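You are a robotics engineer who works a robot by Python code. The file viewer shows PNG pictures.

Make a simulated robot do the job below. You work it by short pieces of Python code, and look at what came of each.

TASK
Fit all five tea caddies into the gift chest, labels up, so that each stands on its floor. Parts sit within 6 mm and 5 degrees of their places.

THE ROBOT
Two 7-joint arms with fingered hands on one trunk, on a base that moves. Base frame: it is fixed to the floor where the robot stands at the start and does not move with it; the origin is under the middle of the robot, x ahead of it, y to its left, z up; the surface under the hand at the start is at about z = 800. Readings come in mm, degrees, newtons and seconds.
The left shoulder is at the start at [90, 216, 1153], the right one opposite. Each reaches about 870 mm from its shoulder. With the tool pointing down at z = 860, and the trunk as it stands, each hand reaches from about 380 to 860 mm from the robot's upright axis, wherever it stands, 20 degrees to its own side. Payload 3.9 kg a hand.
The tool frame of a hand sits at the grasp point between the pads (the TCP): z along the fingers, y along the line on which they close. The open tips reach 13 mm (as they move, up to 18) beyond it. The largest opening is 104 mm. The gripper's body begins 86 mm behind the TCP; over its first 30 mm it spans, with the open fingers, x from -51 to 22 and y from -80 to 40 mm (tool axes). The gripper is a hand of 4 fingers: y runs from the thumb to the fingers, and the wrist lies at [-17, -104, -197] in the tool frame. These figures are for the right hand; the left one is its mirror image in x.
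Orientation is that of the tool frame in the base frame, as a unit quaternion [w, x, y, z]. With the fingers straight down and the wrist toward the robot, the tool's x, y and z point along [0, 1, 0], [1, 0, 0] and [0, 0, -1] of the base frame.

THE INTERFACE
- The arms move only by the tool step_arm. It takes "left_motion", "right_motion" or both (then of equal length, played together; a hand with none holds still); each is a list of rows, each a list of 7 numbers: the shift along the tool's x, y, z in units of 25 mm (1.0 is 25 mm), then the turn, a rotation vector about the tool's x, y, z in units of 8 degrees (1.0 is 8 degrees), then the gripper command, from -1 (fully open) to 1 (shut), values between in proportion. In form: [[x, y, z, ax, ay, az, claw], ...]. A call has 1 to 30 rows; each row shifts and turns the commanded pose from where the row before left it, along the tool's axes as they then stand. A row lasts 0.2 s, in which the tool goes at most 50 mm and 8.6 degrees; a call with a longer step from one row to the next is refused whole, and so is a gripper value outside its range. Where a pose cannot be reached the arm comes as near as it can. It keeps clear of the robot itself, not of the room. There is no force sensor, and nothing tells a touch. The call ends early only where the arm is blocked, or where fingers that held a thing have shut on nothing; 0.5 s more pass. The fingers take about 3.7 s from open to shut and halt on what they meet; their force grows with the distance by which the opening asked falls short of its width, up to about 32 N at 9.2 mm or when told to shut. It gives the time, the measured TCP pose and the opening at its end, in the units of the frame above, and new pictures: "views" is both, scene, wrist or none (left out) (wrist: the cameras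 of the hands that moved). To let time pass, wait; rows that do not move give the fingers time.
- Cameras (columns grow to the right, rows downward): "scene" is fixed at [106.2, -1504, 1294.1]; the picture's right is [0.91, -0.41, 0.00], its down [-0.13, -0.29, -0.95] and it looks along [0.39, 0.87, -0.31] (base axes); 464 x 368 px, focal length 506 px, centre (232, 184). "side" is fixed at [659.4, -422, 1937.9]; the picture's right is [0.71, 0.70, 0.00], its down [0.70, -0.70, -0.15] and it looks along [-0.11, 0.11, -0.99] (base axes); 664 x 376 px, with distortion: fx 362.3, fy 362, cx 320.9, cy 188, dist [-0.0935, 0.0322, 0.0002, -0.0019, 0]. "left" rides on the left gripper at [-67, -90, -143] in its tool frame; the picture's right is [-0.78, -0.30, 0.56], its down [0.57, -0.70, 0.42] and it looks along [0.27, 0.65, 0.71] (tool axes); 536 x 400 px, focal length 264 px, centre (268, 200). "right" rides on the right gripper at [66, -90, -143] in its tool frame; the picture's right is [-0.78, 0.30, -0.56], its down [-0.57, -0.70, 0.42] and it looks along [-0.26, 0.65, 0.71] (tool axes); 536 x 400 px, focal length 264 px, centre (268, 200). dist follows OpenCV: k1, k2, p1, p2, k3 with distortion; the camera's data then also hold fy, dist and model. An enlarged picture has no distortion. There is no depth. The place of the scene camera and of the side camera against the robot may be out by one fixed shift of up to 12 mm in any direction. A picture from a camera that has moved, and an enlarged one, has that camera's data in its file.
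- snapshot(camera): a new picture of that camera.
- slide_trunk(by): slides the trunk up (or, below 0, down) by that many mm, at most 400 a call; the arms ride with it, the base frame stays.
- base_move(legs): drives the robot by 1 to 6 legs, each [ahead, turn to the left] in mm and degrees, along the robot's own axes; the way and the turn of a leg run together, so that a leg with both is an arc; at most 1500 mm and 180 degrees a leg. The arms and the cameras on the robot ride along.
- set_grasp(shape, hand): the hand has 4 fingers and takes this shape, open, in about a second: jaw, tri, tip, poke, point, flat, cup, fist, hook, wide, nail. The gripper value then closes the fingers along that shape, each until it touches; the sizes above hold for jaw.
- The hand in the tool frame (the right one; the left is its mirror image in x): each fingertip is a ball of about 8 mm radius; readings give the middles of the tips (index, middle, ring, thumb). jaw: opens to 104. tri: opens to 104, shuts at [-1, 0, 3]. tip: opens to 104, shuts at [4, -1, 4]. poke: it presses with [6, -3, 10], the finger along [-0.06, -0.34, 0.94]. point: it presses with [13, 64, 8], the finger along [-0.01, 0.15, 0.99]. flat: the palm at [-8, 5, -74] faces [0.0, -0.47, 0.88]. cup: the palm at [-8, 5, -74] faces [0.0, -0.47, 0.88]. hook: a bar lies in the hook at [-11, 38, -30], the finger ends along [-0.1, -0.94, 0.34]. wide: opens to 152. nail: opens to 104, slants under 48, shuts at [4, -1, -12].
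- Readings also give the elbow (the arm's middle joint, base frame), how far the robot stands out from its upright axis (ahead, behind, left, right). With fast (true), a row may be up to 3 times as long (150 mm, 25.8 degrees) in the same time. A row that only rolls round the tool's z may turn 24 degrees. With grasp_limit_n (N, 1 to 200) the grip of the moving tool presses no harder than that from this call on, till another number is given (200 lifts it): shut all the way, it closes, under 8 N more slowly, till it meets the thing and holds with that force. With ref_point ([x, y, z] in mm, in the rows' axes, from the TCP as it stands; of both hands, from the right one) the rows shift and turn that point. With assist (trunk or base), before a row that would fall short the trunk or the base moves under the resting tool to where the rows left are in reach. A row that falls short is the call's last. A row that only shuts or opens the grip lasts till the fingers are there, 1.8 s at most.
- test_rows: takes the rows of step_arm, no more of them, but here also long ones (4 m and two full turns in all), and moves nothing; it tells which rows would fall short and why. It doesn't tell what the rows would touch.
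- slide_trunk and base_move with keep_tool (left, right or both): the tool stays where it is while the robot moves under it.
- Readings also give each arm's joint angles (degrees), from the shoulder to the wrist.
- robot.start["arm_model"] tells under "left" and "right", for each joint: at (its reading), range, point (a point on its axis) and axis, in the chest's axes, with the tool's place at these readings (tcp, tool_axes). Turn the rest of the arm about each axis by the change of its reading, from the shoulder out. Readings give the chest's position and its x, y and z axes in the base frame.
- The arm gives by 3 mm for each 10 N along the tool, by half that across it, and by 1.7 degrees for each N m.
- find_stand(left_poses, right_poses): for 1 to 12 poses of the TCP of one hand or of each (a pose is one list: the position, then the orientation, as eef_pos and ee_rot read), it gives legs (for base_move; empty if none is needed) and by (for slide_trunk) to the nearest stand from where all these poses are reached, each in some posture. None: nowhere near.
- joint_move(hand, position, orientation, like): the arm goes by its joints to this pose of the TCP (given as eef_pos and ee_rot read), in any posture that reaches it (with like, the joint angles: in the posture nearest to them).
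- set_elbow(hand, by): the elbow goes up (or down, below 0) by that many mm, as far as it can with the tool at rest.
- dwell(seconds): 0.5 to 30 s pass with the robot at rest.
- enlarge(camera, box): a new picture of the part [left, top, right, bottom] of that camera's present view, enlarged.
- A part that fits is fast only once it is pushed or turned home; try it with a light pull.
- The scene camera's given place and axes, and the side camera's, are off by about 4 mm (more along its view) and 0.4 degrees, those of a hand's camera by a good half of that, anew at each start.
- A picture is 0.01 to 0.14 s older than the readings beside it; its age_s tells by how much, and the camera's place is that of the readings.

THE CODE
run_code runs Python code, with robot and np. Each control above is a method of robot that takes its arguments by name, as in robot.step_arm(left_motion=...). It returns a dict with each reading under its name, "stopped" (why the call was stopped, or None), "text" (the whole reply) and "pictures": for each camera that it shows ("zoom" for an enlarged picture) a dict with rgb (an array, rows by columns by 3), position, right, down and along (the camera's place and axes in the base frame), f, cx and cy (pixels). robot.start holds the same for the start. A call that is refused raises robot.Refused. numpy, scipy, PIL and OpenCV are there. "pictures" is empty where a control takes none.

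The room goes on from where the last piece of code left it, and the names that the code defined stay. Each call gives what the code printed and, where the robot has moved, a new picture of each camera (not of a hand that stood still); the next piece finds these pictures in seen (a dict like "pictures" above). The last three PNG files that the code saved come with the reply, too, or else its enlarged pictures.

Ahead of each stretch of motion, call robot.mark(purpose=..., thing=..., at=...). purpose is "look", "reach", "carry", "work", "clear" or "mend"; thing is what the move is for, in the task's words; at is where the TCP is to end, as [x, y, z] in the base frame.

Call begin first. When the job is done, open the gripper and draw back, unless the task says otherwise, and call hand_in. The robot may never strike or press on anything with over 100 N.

Request:
begin()

```text
The code runs in /workdir/runs/start0.
clock: 0.0
left_eef_pos: [601.0, -82.9, 1087.6]
left_ee_rot: [0.001, 0.706, 0.708, 0.001]
left_gripper_width: 103.6
left_shape: jaw
left_fingertips: [[-12.0, 58.7, 3.1], [10.6, 60.0, 4.2], [34.7, 60.4, -0.7], [-0.5, -60.1, 1.3]]
left_joint angles: [103.0, 33.9, -69.1, 73.7, -108.4, 84.2, -118.1]
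left_elbow: [364.7, 247.7, 1239.9]
right_eef_pos: [398.9, -419.1, 1106.9]
right_ee_rot: [0.0, 0.707, 0.707, 0.0]
right_gripper_width: 103.7
right_shape: jaw
right_fingertips: [[11.5, 58.5, 3.1], [-11.7, 59.8, 4.3], [-34.5, 58.9, -0.8], [0.5, -60.3, 0.8]]
right_joint angles: [-2.7, 65.9, 47.4, 134.3, 80.6, -106.2, 25.6]
right_elbow: [79.5, -492.9, 1030.8]
trunk travel left (down, up): [-581.0, 359.0]
robot x, y, heading: [-3.5, -0.3, 0.0]
stands out: [678.0, 235.0, 315.0, 569.0]
chest position: [0.7, -0.3, 1128.3]
chest axes: [[1.0, 0.0, -0.0002], [0.0, 1.0, 0.0002], [0.0002, -0.0002, 1.0]]
at 0 s; pictures: scene, right, left, side
```

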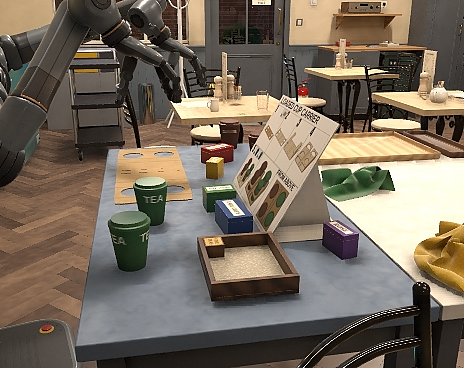

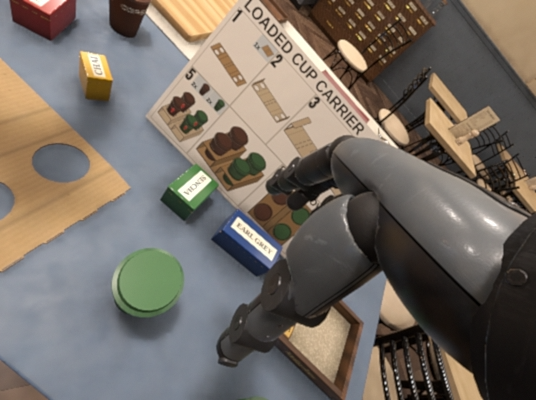

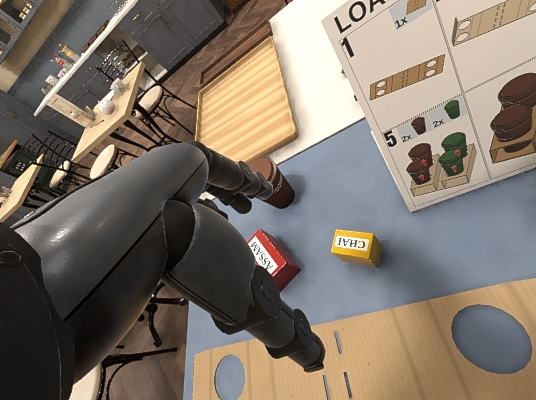

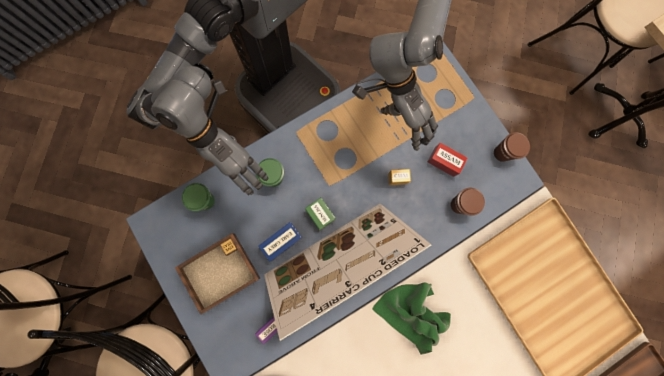

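```python
from PIL import Image
import json
st=robot.start
print(st.keys())
for k,v in st['pictures'].items():
    print(k,{a:b for a,b in v.items() if a!='rgb'})
print(st['arm_model'])
z1=robot.enlarge(camera='side',box=[170,220,290,330])
z2=robot.enlarge(camera='scene',box=[185,215,315,315])
z3=robot.enlarge(camera='scene',box=[185,130,285,240])
for i,z in enumerate([z1,z2,z3]):
    p=z['pictures']['zoom']
    print(p['rgb'].shape,{a:b for a,b in p.items() if a!='rgb'})
    Image.fromarray(p['rgb']).save(f'z{i}.png')
```

```text
dict_keys(['stopped', 'text', 'clock', 'left_eef_pos', 'left_ee_rot', 'left_gripper_width', 'left_shape', 'left_fingertips', 'left_joint angles', 'left_elbow', 'right_eef_pos', 'right_ee_rot', 'right_gripper_width', 'right_shape', 'right_fingertips', 'right_joint angles', 'right_elbow', 'trunk travel left (down, up)', 'robot x, y, heading', 'stands out', 'chest position', 'chest axes', 'pictures', 'arm_model'])
scene {'position': array([  106.2, -1504. ,  1294.1]), 'right': array([ 0.9131, -0.4078,  0.    ]), 'down': array([-0.1282, -0.287 , -0.9493]), 'along': array([ 0.3871,  0.8668, -0.3143]), 'f': 505.5, 'cx': 232.0, 'cy': 184.0, 'age_s': 0.076}
right {'position': array([ 308.2, -353.2, 1250.8]), 'right': array([ 0.2952, -0.7757,  0.5579]), 'down': array([-0.7021, -0.5721, -0.4239]), 'along': array([ 0.6479, -0.2666, -0.7135]), 'f': 264.1, 'cx': 268.0, 'cy': 200.0, 'age_s': 0.03}
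left {'position': array([ 510.9, -148. , 1229.8]), 'right': array([-0.2966, -0.7759, -0.5567]), 'down': array([-0.7002,  0.5731, -0.4258]), 'along': array([ 0.6495,  0.2635, -0.7132]), 'f': 264.1, 'cx': 268.0, 'cy': 200.0, 'age_s': 0.057}
side {'position': array([ 659.4, -422. , 1937.9]), 'right': array([0.7097, 0.7045, 0.    ]), 'down': array([ 0.6963, -0.7013, -0.1528]), 'along': array([-0.1077,  0.1085, -0.9883]), 'f': 362.3, 'cx': 320.9, 'cy': 188.0, 'fy': 362.0, 'dist': array([-0.0935,  0.0322,  0.0002, -0.0019,  0.    ]), 'model': 'radial', 'age_s': 0.099}
{'left': {'at': [103.0, 33.91, -69.06, 73.7, -108.44, 84.17, -118.12], 'range': [[-66.0, 170.0], [-23.0, 147.0], [-147.0, 147.0], [2.0, 144.0], [-164.0, 164.0], [-115.0, 115.0], [-172.0, 172.0]], 'point': [[69.8, 153.7, 0.1], [89.8, 215.8, 24.1], [170.8, 234.1, 49.3], [365.1, 247.8, 112.0], [437.8, 166.4, 141.4], [495.5, -65.9, 155.7], [528.7, -66.0, 111.8]], 'axis': [[0.0, -0.9554, -0.2954], [-0.225, -0.2878, 0.9309], [-0.9331, -0.2112, -0.2909], [0.3104, -0.0651, -0.9484], [-0.436, 0.8768, -0.2029], [0.7032, 0.4726, 0.5312], [-0.603, 0.0007, 0.7977]], 'slides': [False, False, False, False, False, False, False], 'tcp': [600.3, -82.9, -40.7], 'tool_axes': [[-0.0007, 1.0, -0.0014], [1.0, 0.0007, 0.0015], [0.0015, -0.0014, -1.0]]}, 'right': {'at': [-2.7, 65.87, 47.43, 134.31, 80.58, -106.2, 25.61], 'range': [[-66.0, 170.0], [-23.0, 147.0], [-147.0, 147.0], [2.0, 144.0], [-164.0, 164.0], [-115.0, 115.0], [-172.0, 172.0]], 'point': [[69.8, -153.4, 0.1], [68.8, -222.9, 0.1], [66.2, -302.0, -35.3], [80.8, -496.0, -98.7], [151.8, -476.6, -13.0], [294.5, -435.9, 175.5], [327.6, -435.9, 131.5]], 'axis': [[0.0, -0.9553, 0.2957], [-0.9989, 0.0139, 0.0448], [-0.031, -0.9124, -0.408], [-0.7119, -0.2664, 0.6498], [0.5237, 0.4152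, 0.7439], [0.3452, -0.9017, 0.2602], [0.6019, -0.0001, -0.7986]], 'slides': [False, False, False, False, False, False, False], 'tcp': [398.9, -419.1, -21.1], 'tool_axes': [[0.0, 1.0, -0.0001], [1.0, 0.0, 0.0001], [0.0001, -0.0001, -1.0]]}}
(377, 664, 3) {'position': array([ 659.4, -422. , 1937.9]), 'right': array([0.7097, 0.7045, 0.    ]), 'down': array([ 0.6963, -0.7013, -0.1528]), 'along': array([-0.1077,  0.1085, -0.9883]), 'f': 1197.7, 'cx': 638.8, 'cy': -106.1, 'age_s': 0.099}
(368, 464, 3) {'position': array([  106.2, -1504. ,  1294.1]), 'right': array([ 0.9131, -0.4078,  0.    ]), 'down': array([-0.1282, -0.287 , -0.9493]), 'along': array([ 0.3871,  0.8668, -0.3143]), 'f': 1804.4, 'cx': 167.8, 'cy': -105.1, 'age_s': 0.076}
(368, 464, 3) {'position': array([  106.2, -1504. ,  1294.1]), 'right': array([ 0.9131, -0.4078,  0.    ]), 'down': array([-0.1282, -0.287 , -0.9493]), 'along': array([ 0.3871,  0.8668, -0.3143]), 'f': 1691.2, 'cx': 222.0, 'cy': 180.7, 'age_s': 0.076}
at 0 s; pictures: z0.png, z1.png, z2.png
```

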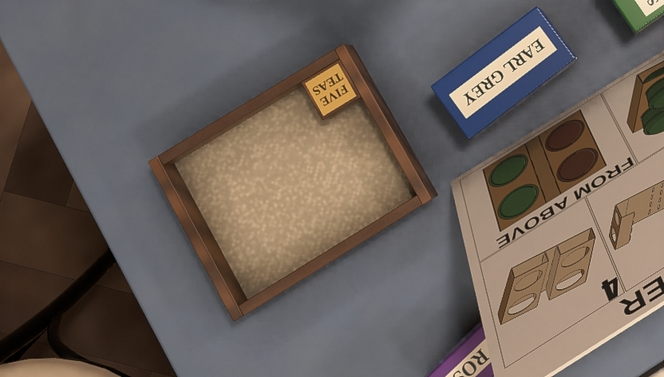

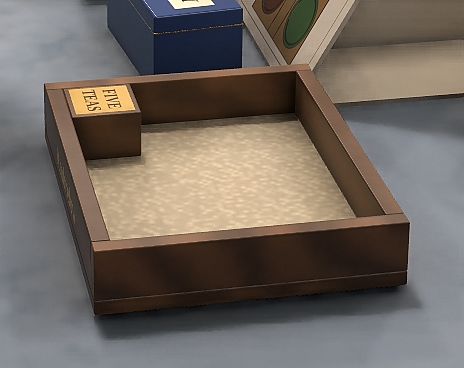

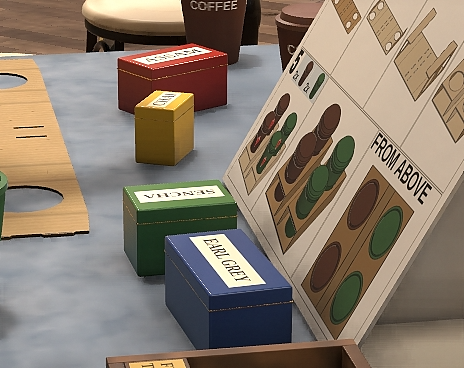

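```python
Z={}
def zoom(name,cam,cx,cy,k=6,save=True):
    W,H={'side':(664,376),'scene':(464,368),'left':(536,400),'right':(536,400)}[cam]
    w=W/k;h=H/k
    l=min(max(0,cx-w/2),W-w);t=min(max(0,cy-h/2),H-h)
    r=robot.enlarge(camera=cam,box=[int(round(l)),int(round(t)),int(round(l+w)),int(round(t+h))])
    p=r['pictures']['zoom'];Z[name]=p
    if save:
        im=Image.fromarray(p['rgb']); im=im.resize((im.width*2,im.height*2),Image.BICUBIC); im.save(name+'.png')
    return p
zoom('s_chest','side',217,273,4.3)
zoom('s_blue','side',282,240,6)
zoom('s_green','side',321,213,6)
```

```text
at 0 s; pictures: s_chest.png, s_blue.png, s_green.png
```

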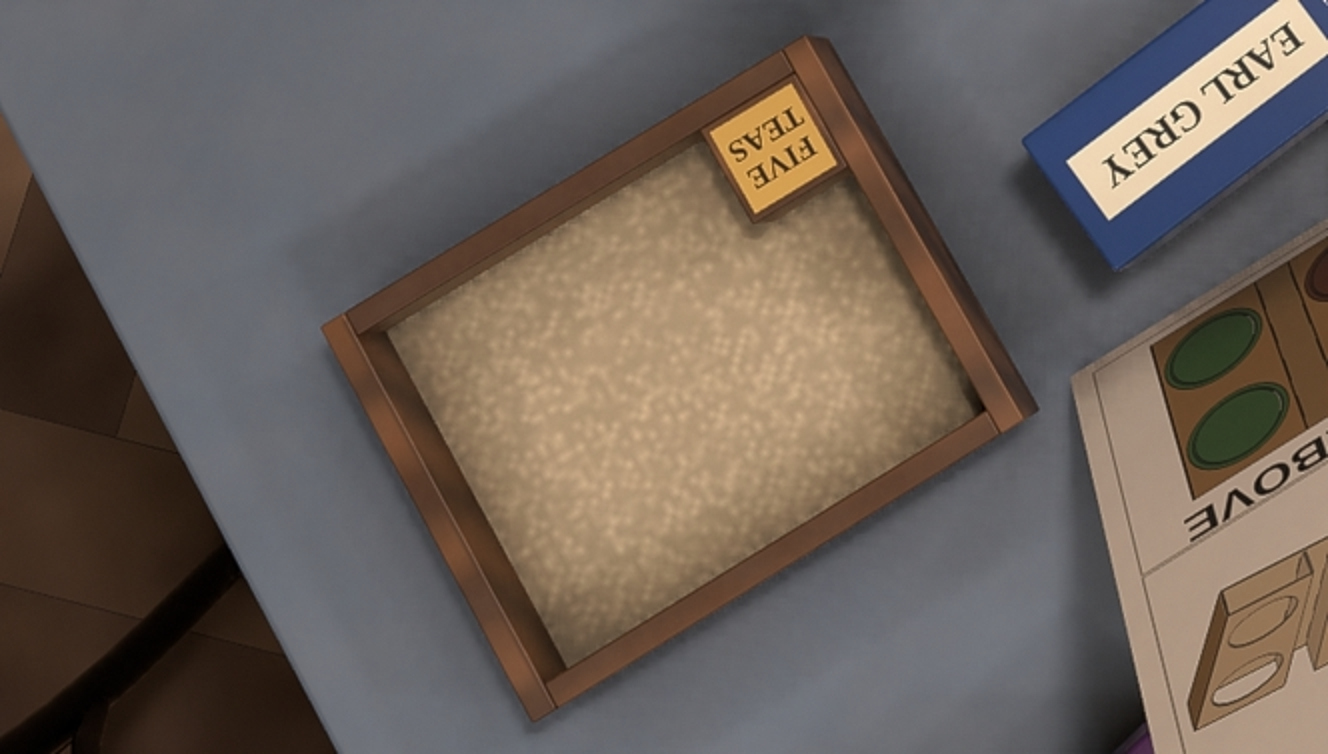

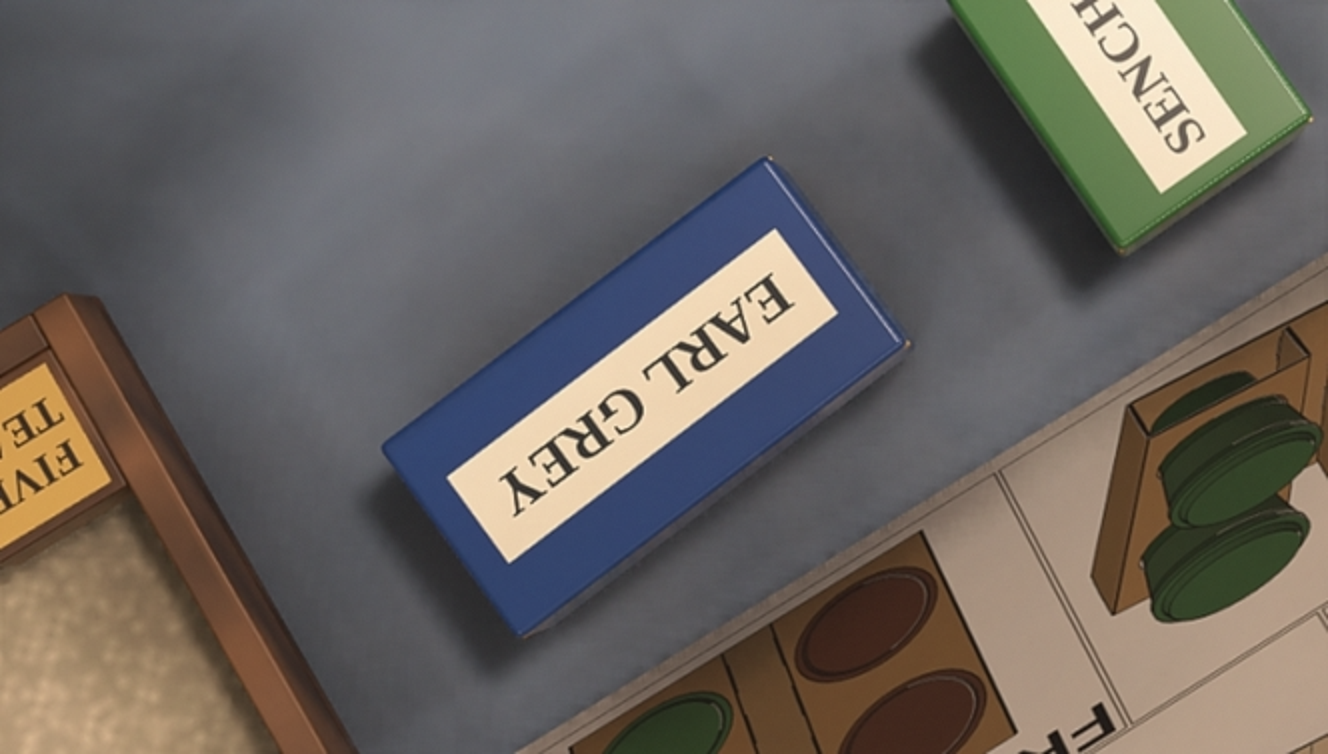

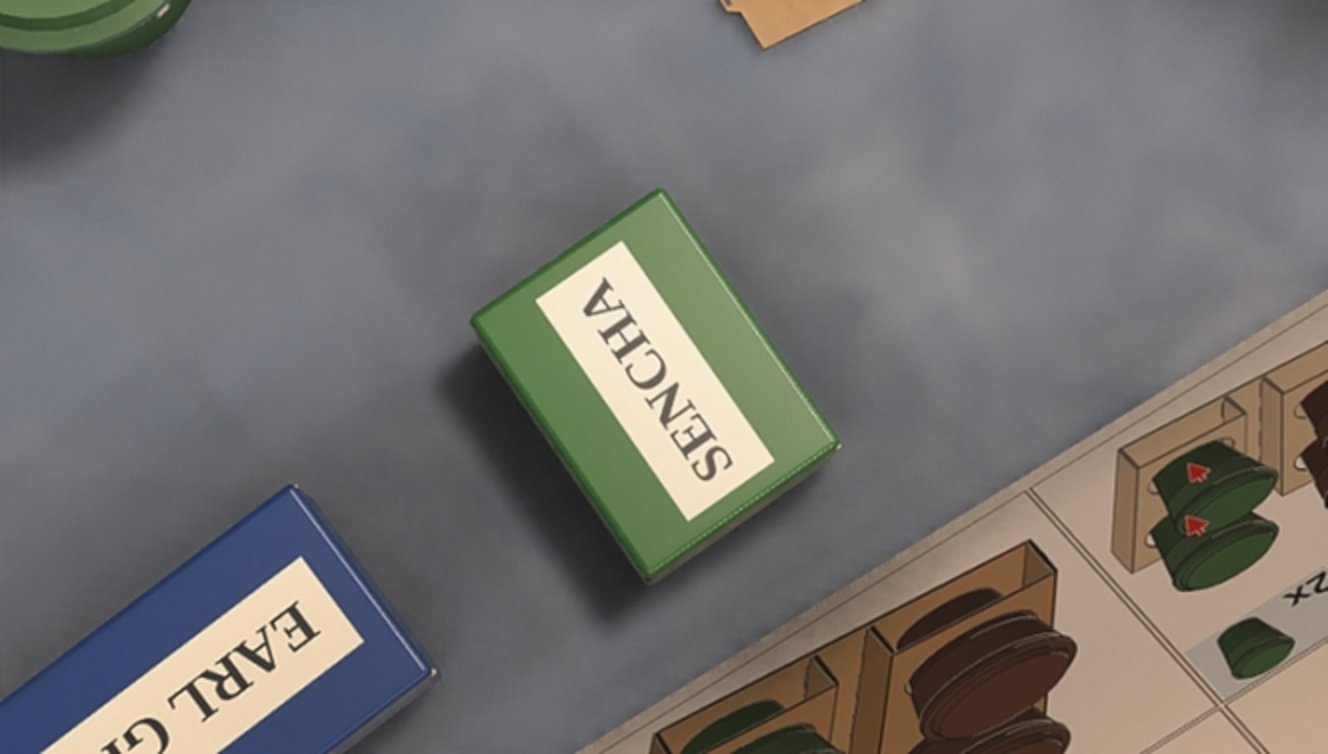

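```python
zoom('s_yr','side',425,167,6)
zoom('s_purple','side',275,325,6)
zoom('c_purple','scene',335,235,6)
```

```text
at 0 s; pictures: s_yr.png, s_purple.png, c_purple.png
```

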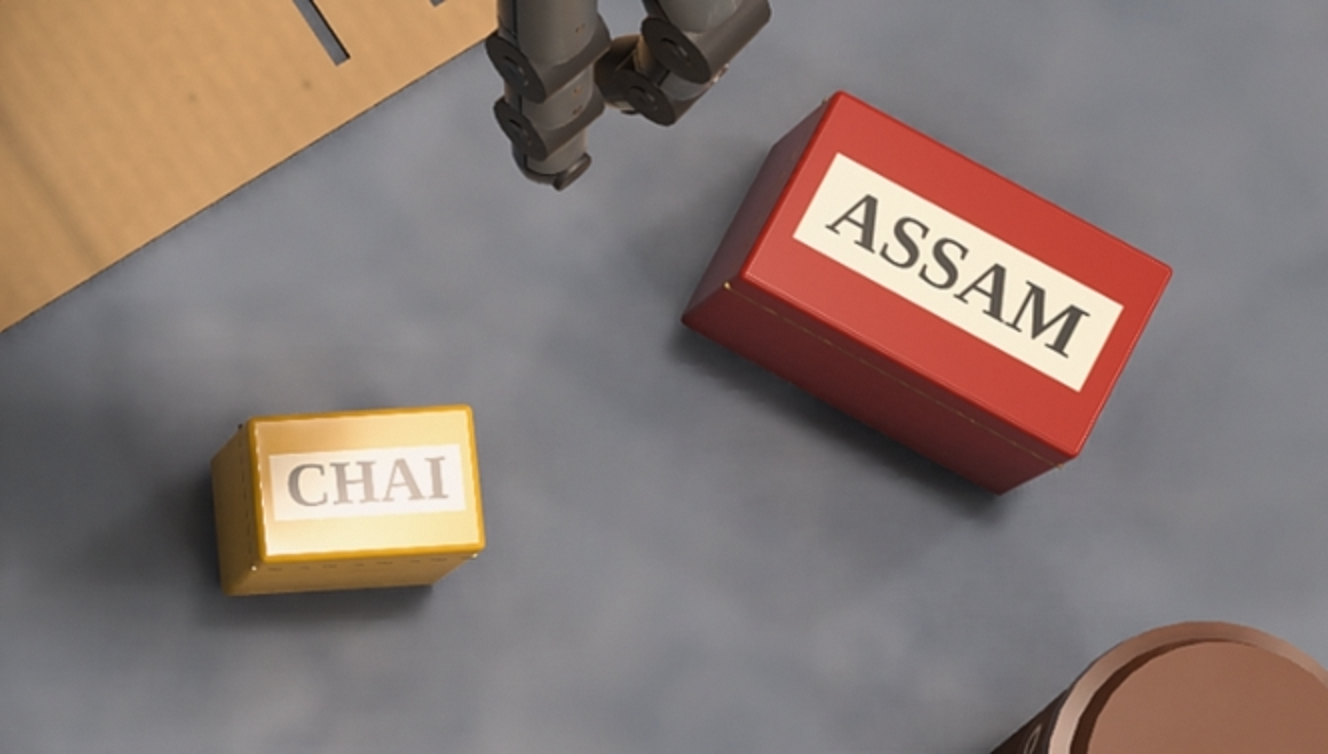

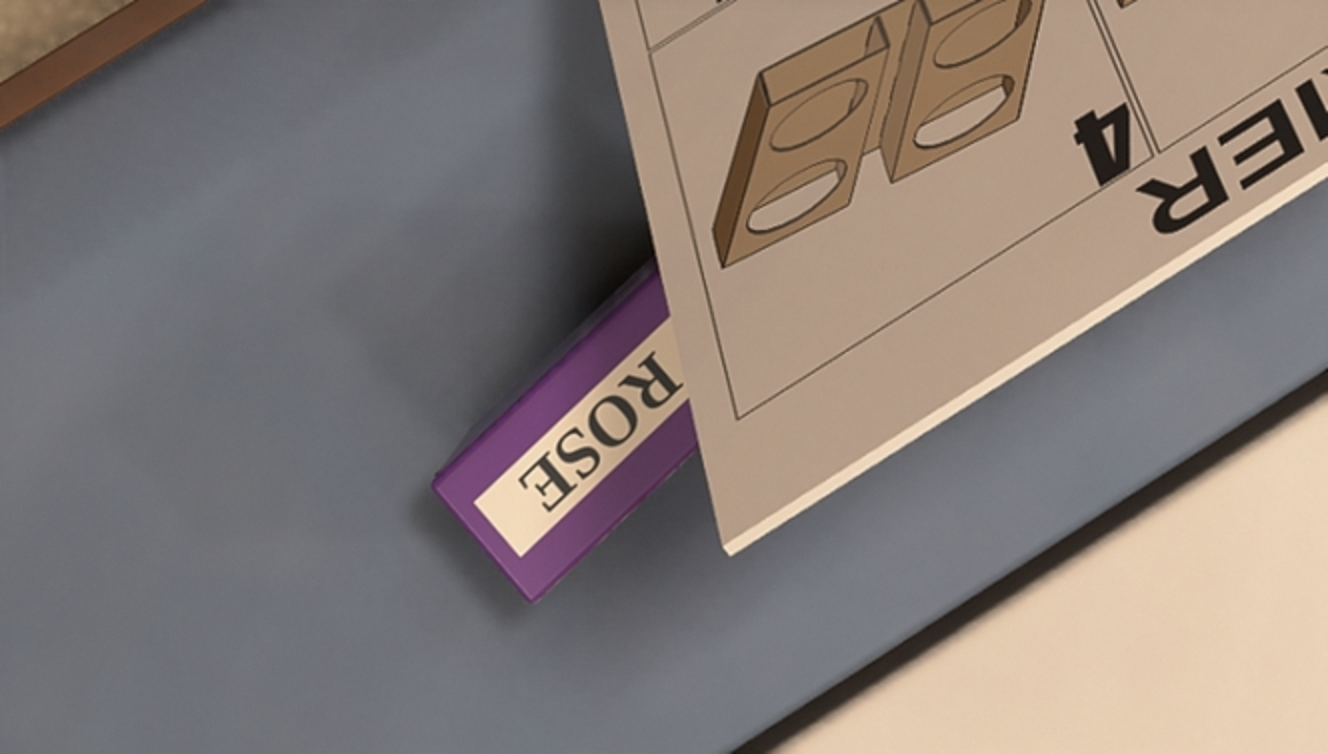

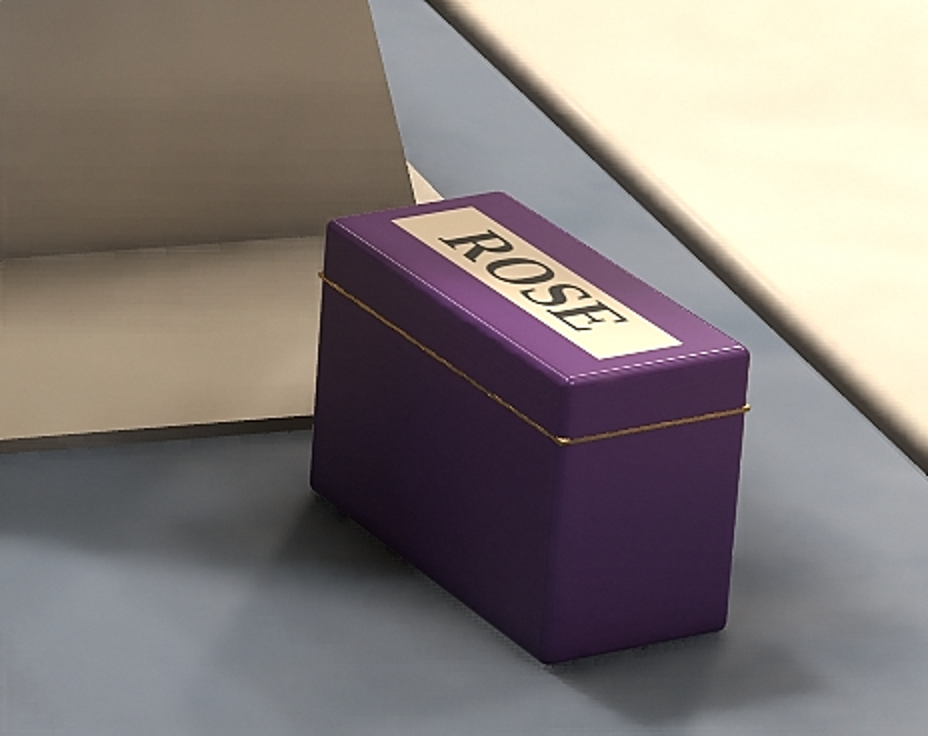

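```python
zoom('c_yr','scene',217,162,6)
zoom('c_bg','scene',230,210,6)
zoom('c_chest','scene',248,265,4)
```

```text
at 0 s; pictures: c_yr.png, c_bg.png, c_chest.png
```

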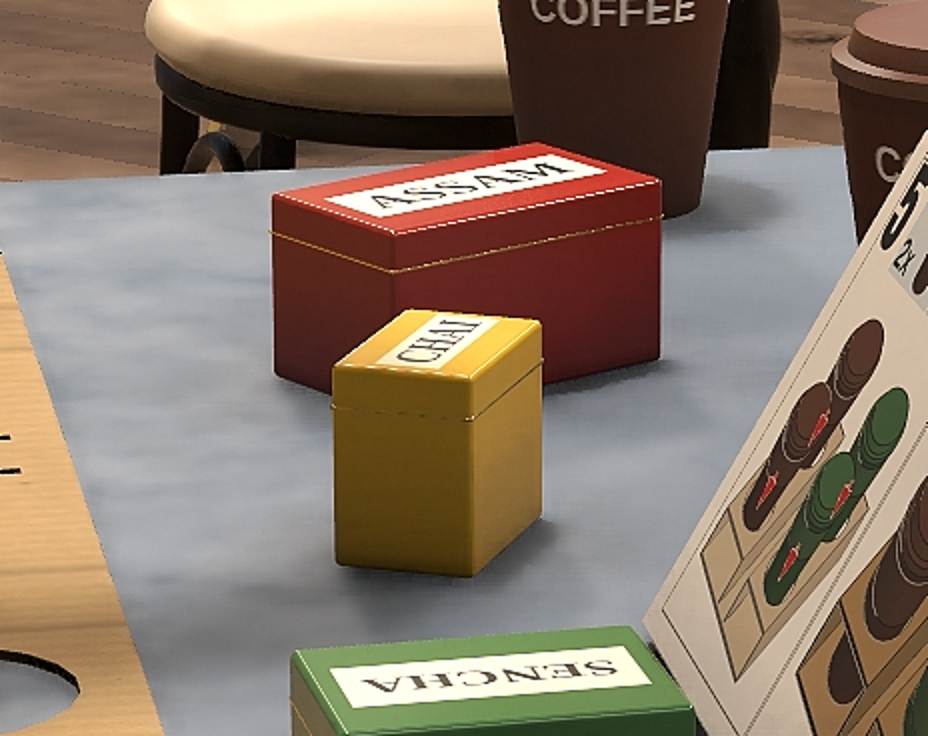

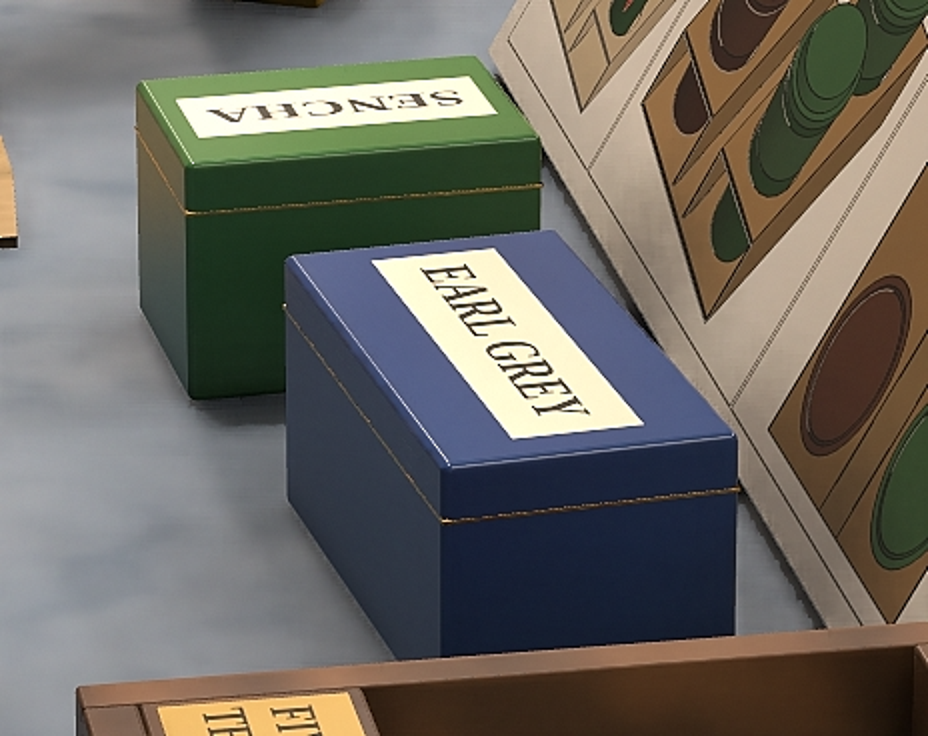

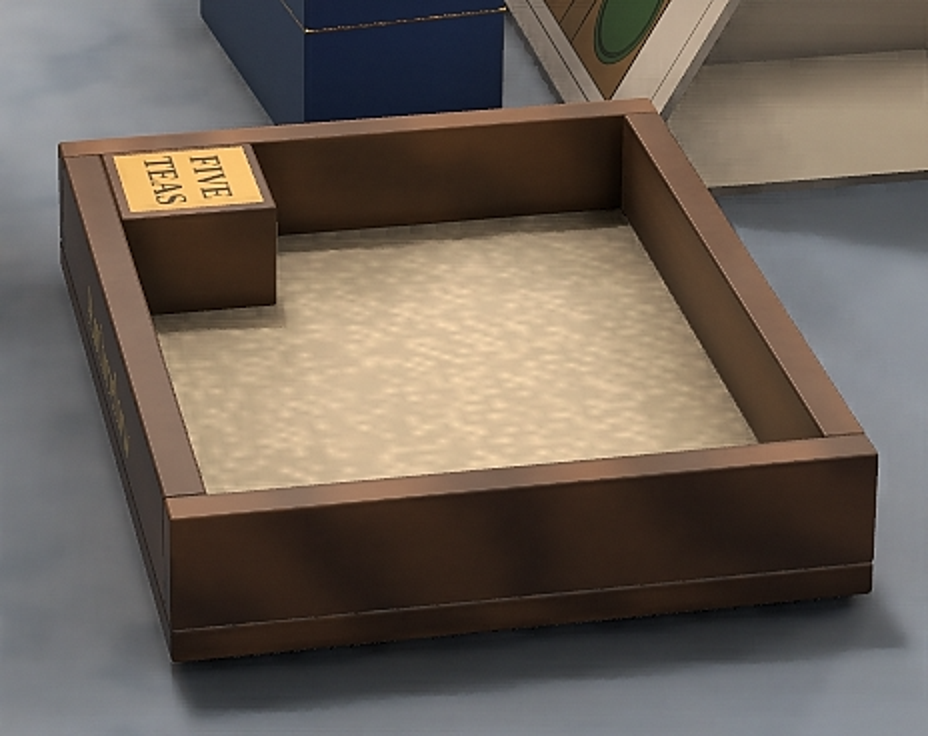

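```python
zoom('r_bg','right',225,220,3.2)
zoom('r_yr','right',70,52,3.6)
zoom('l_yr','left',315,255,3.4)
```

```text
at 0 s; pictures: r_bg.png, r_yr.png, l_yr.png
```

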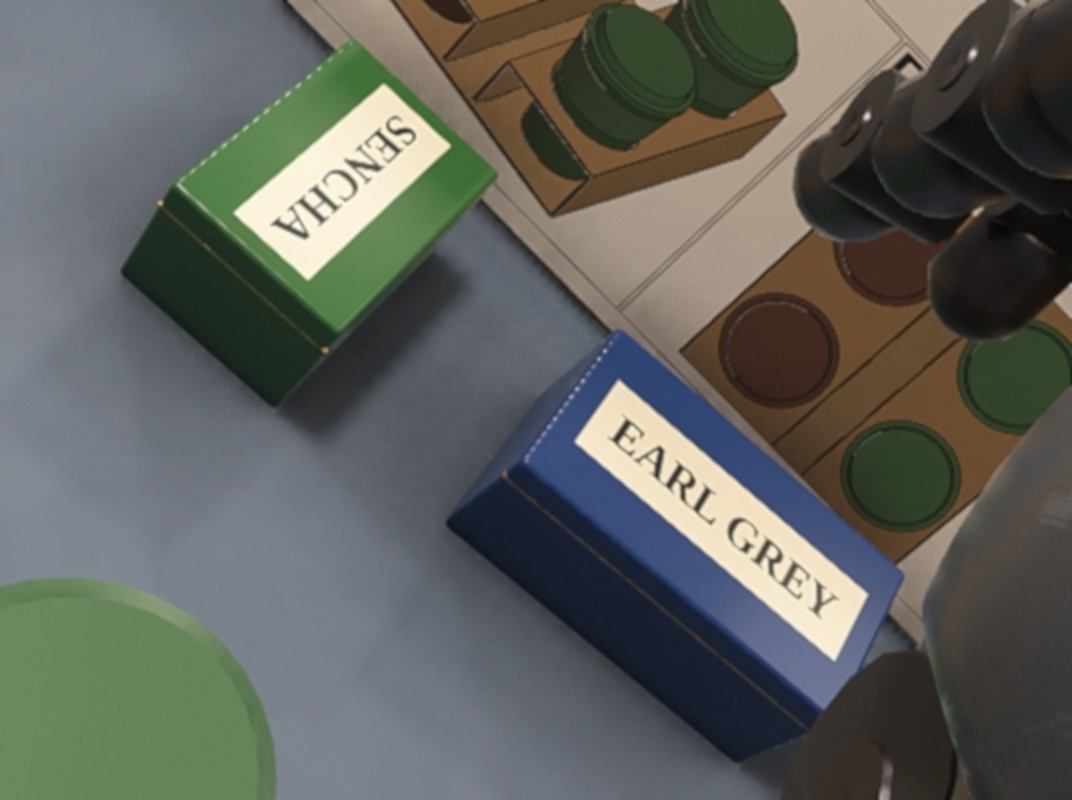

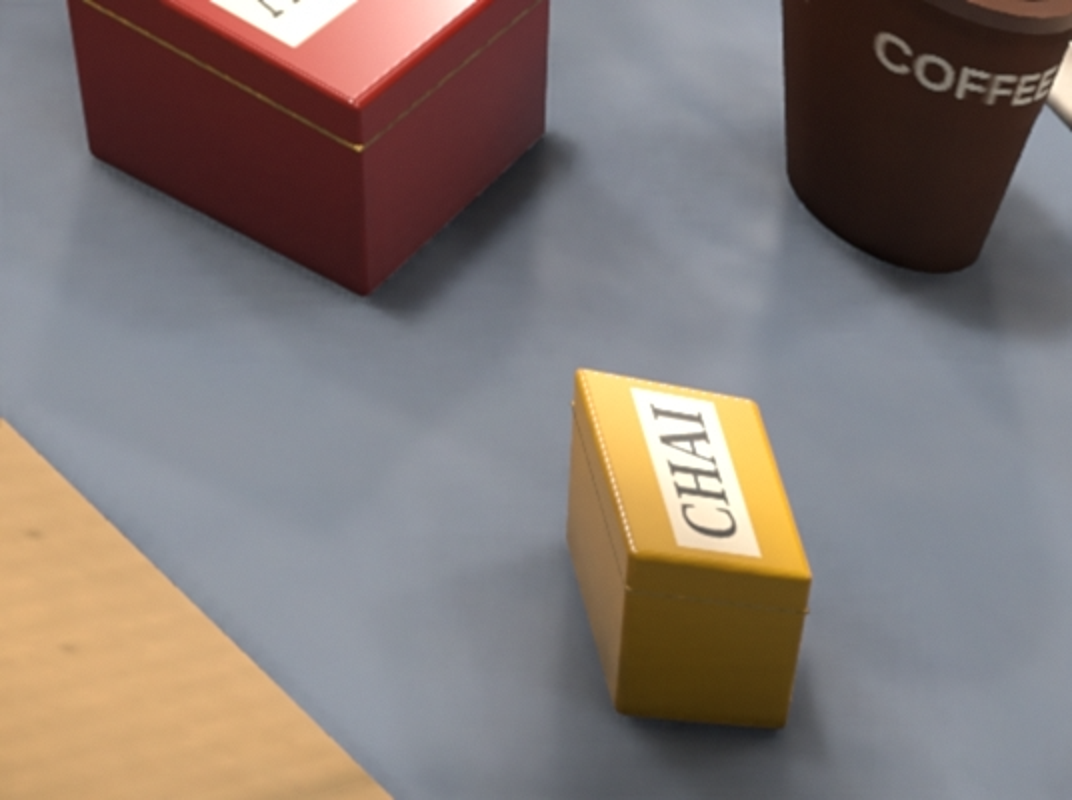

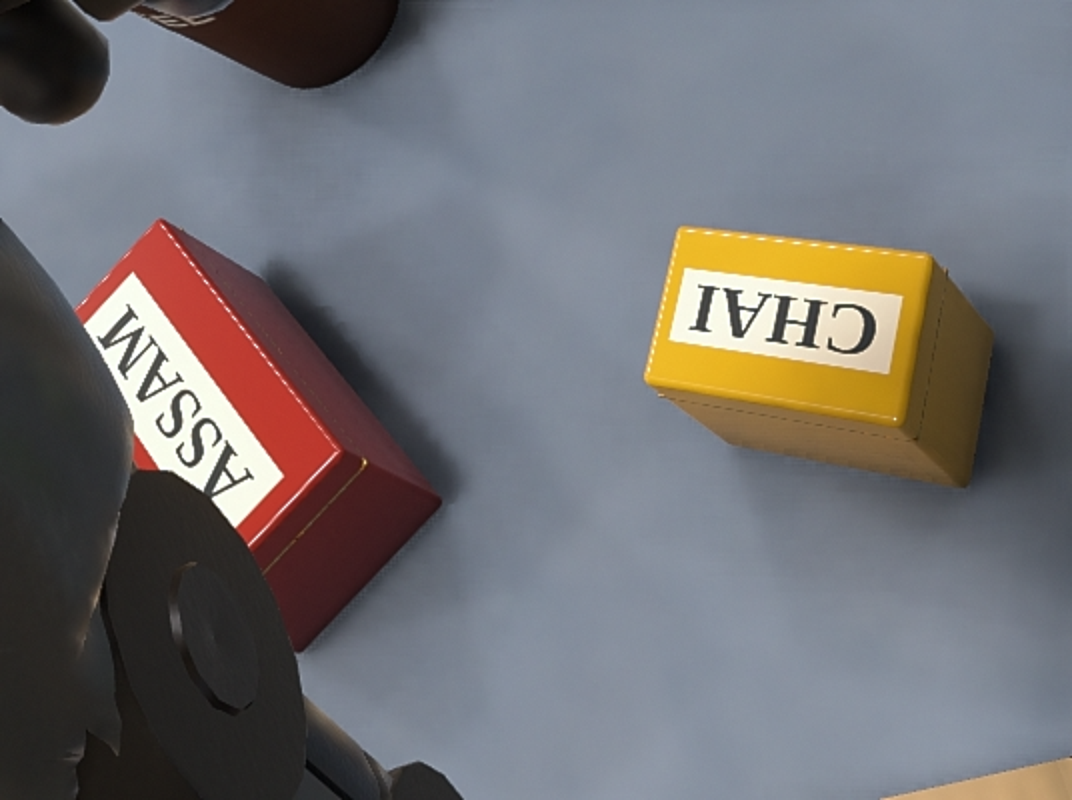

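```python
zoom('r_chest','right',320,345,3.6)
zoom('c_sign','scene',290,170,2.2)
zoom('s_sign','side',345,270,2.4)
```

```text
at 0 s; pictures: r_chest.png, c_sign.png, s_sign.png
```

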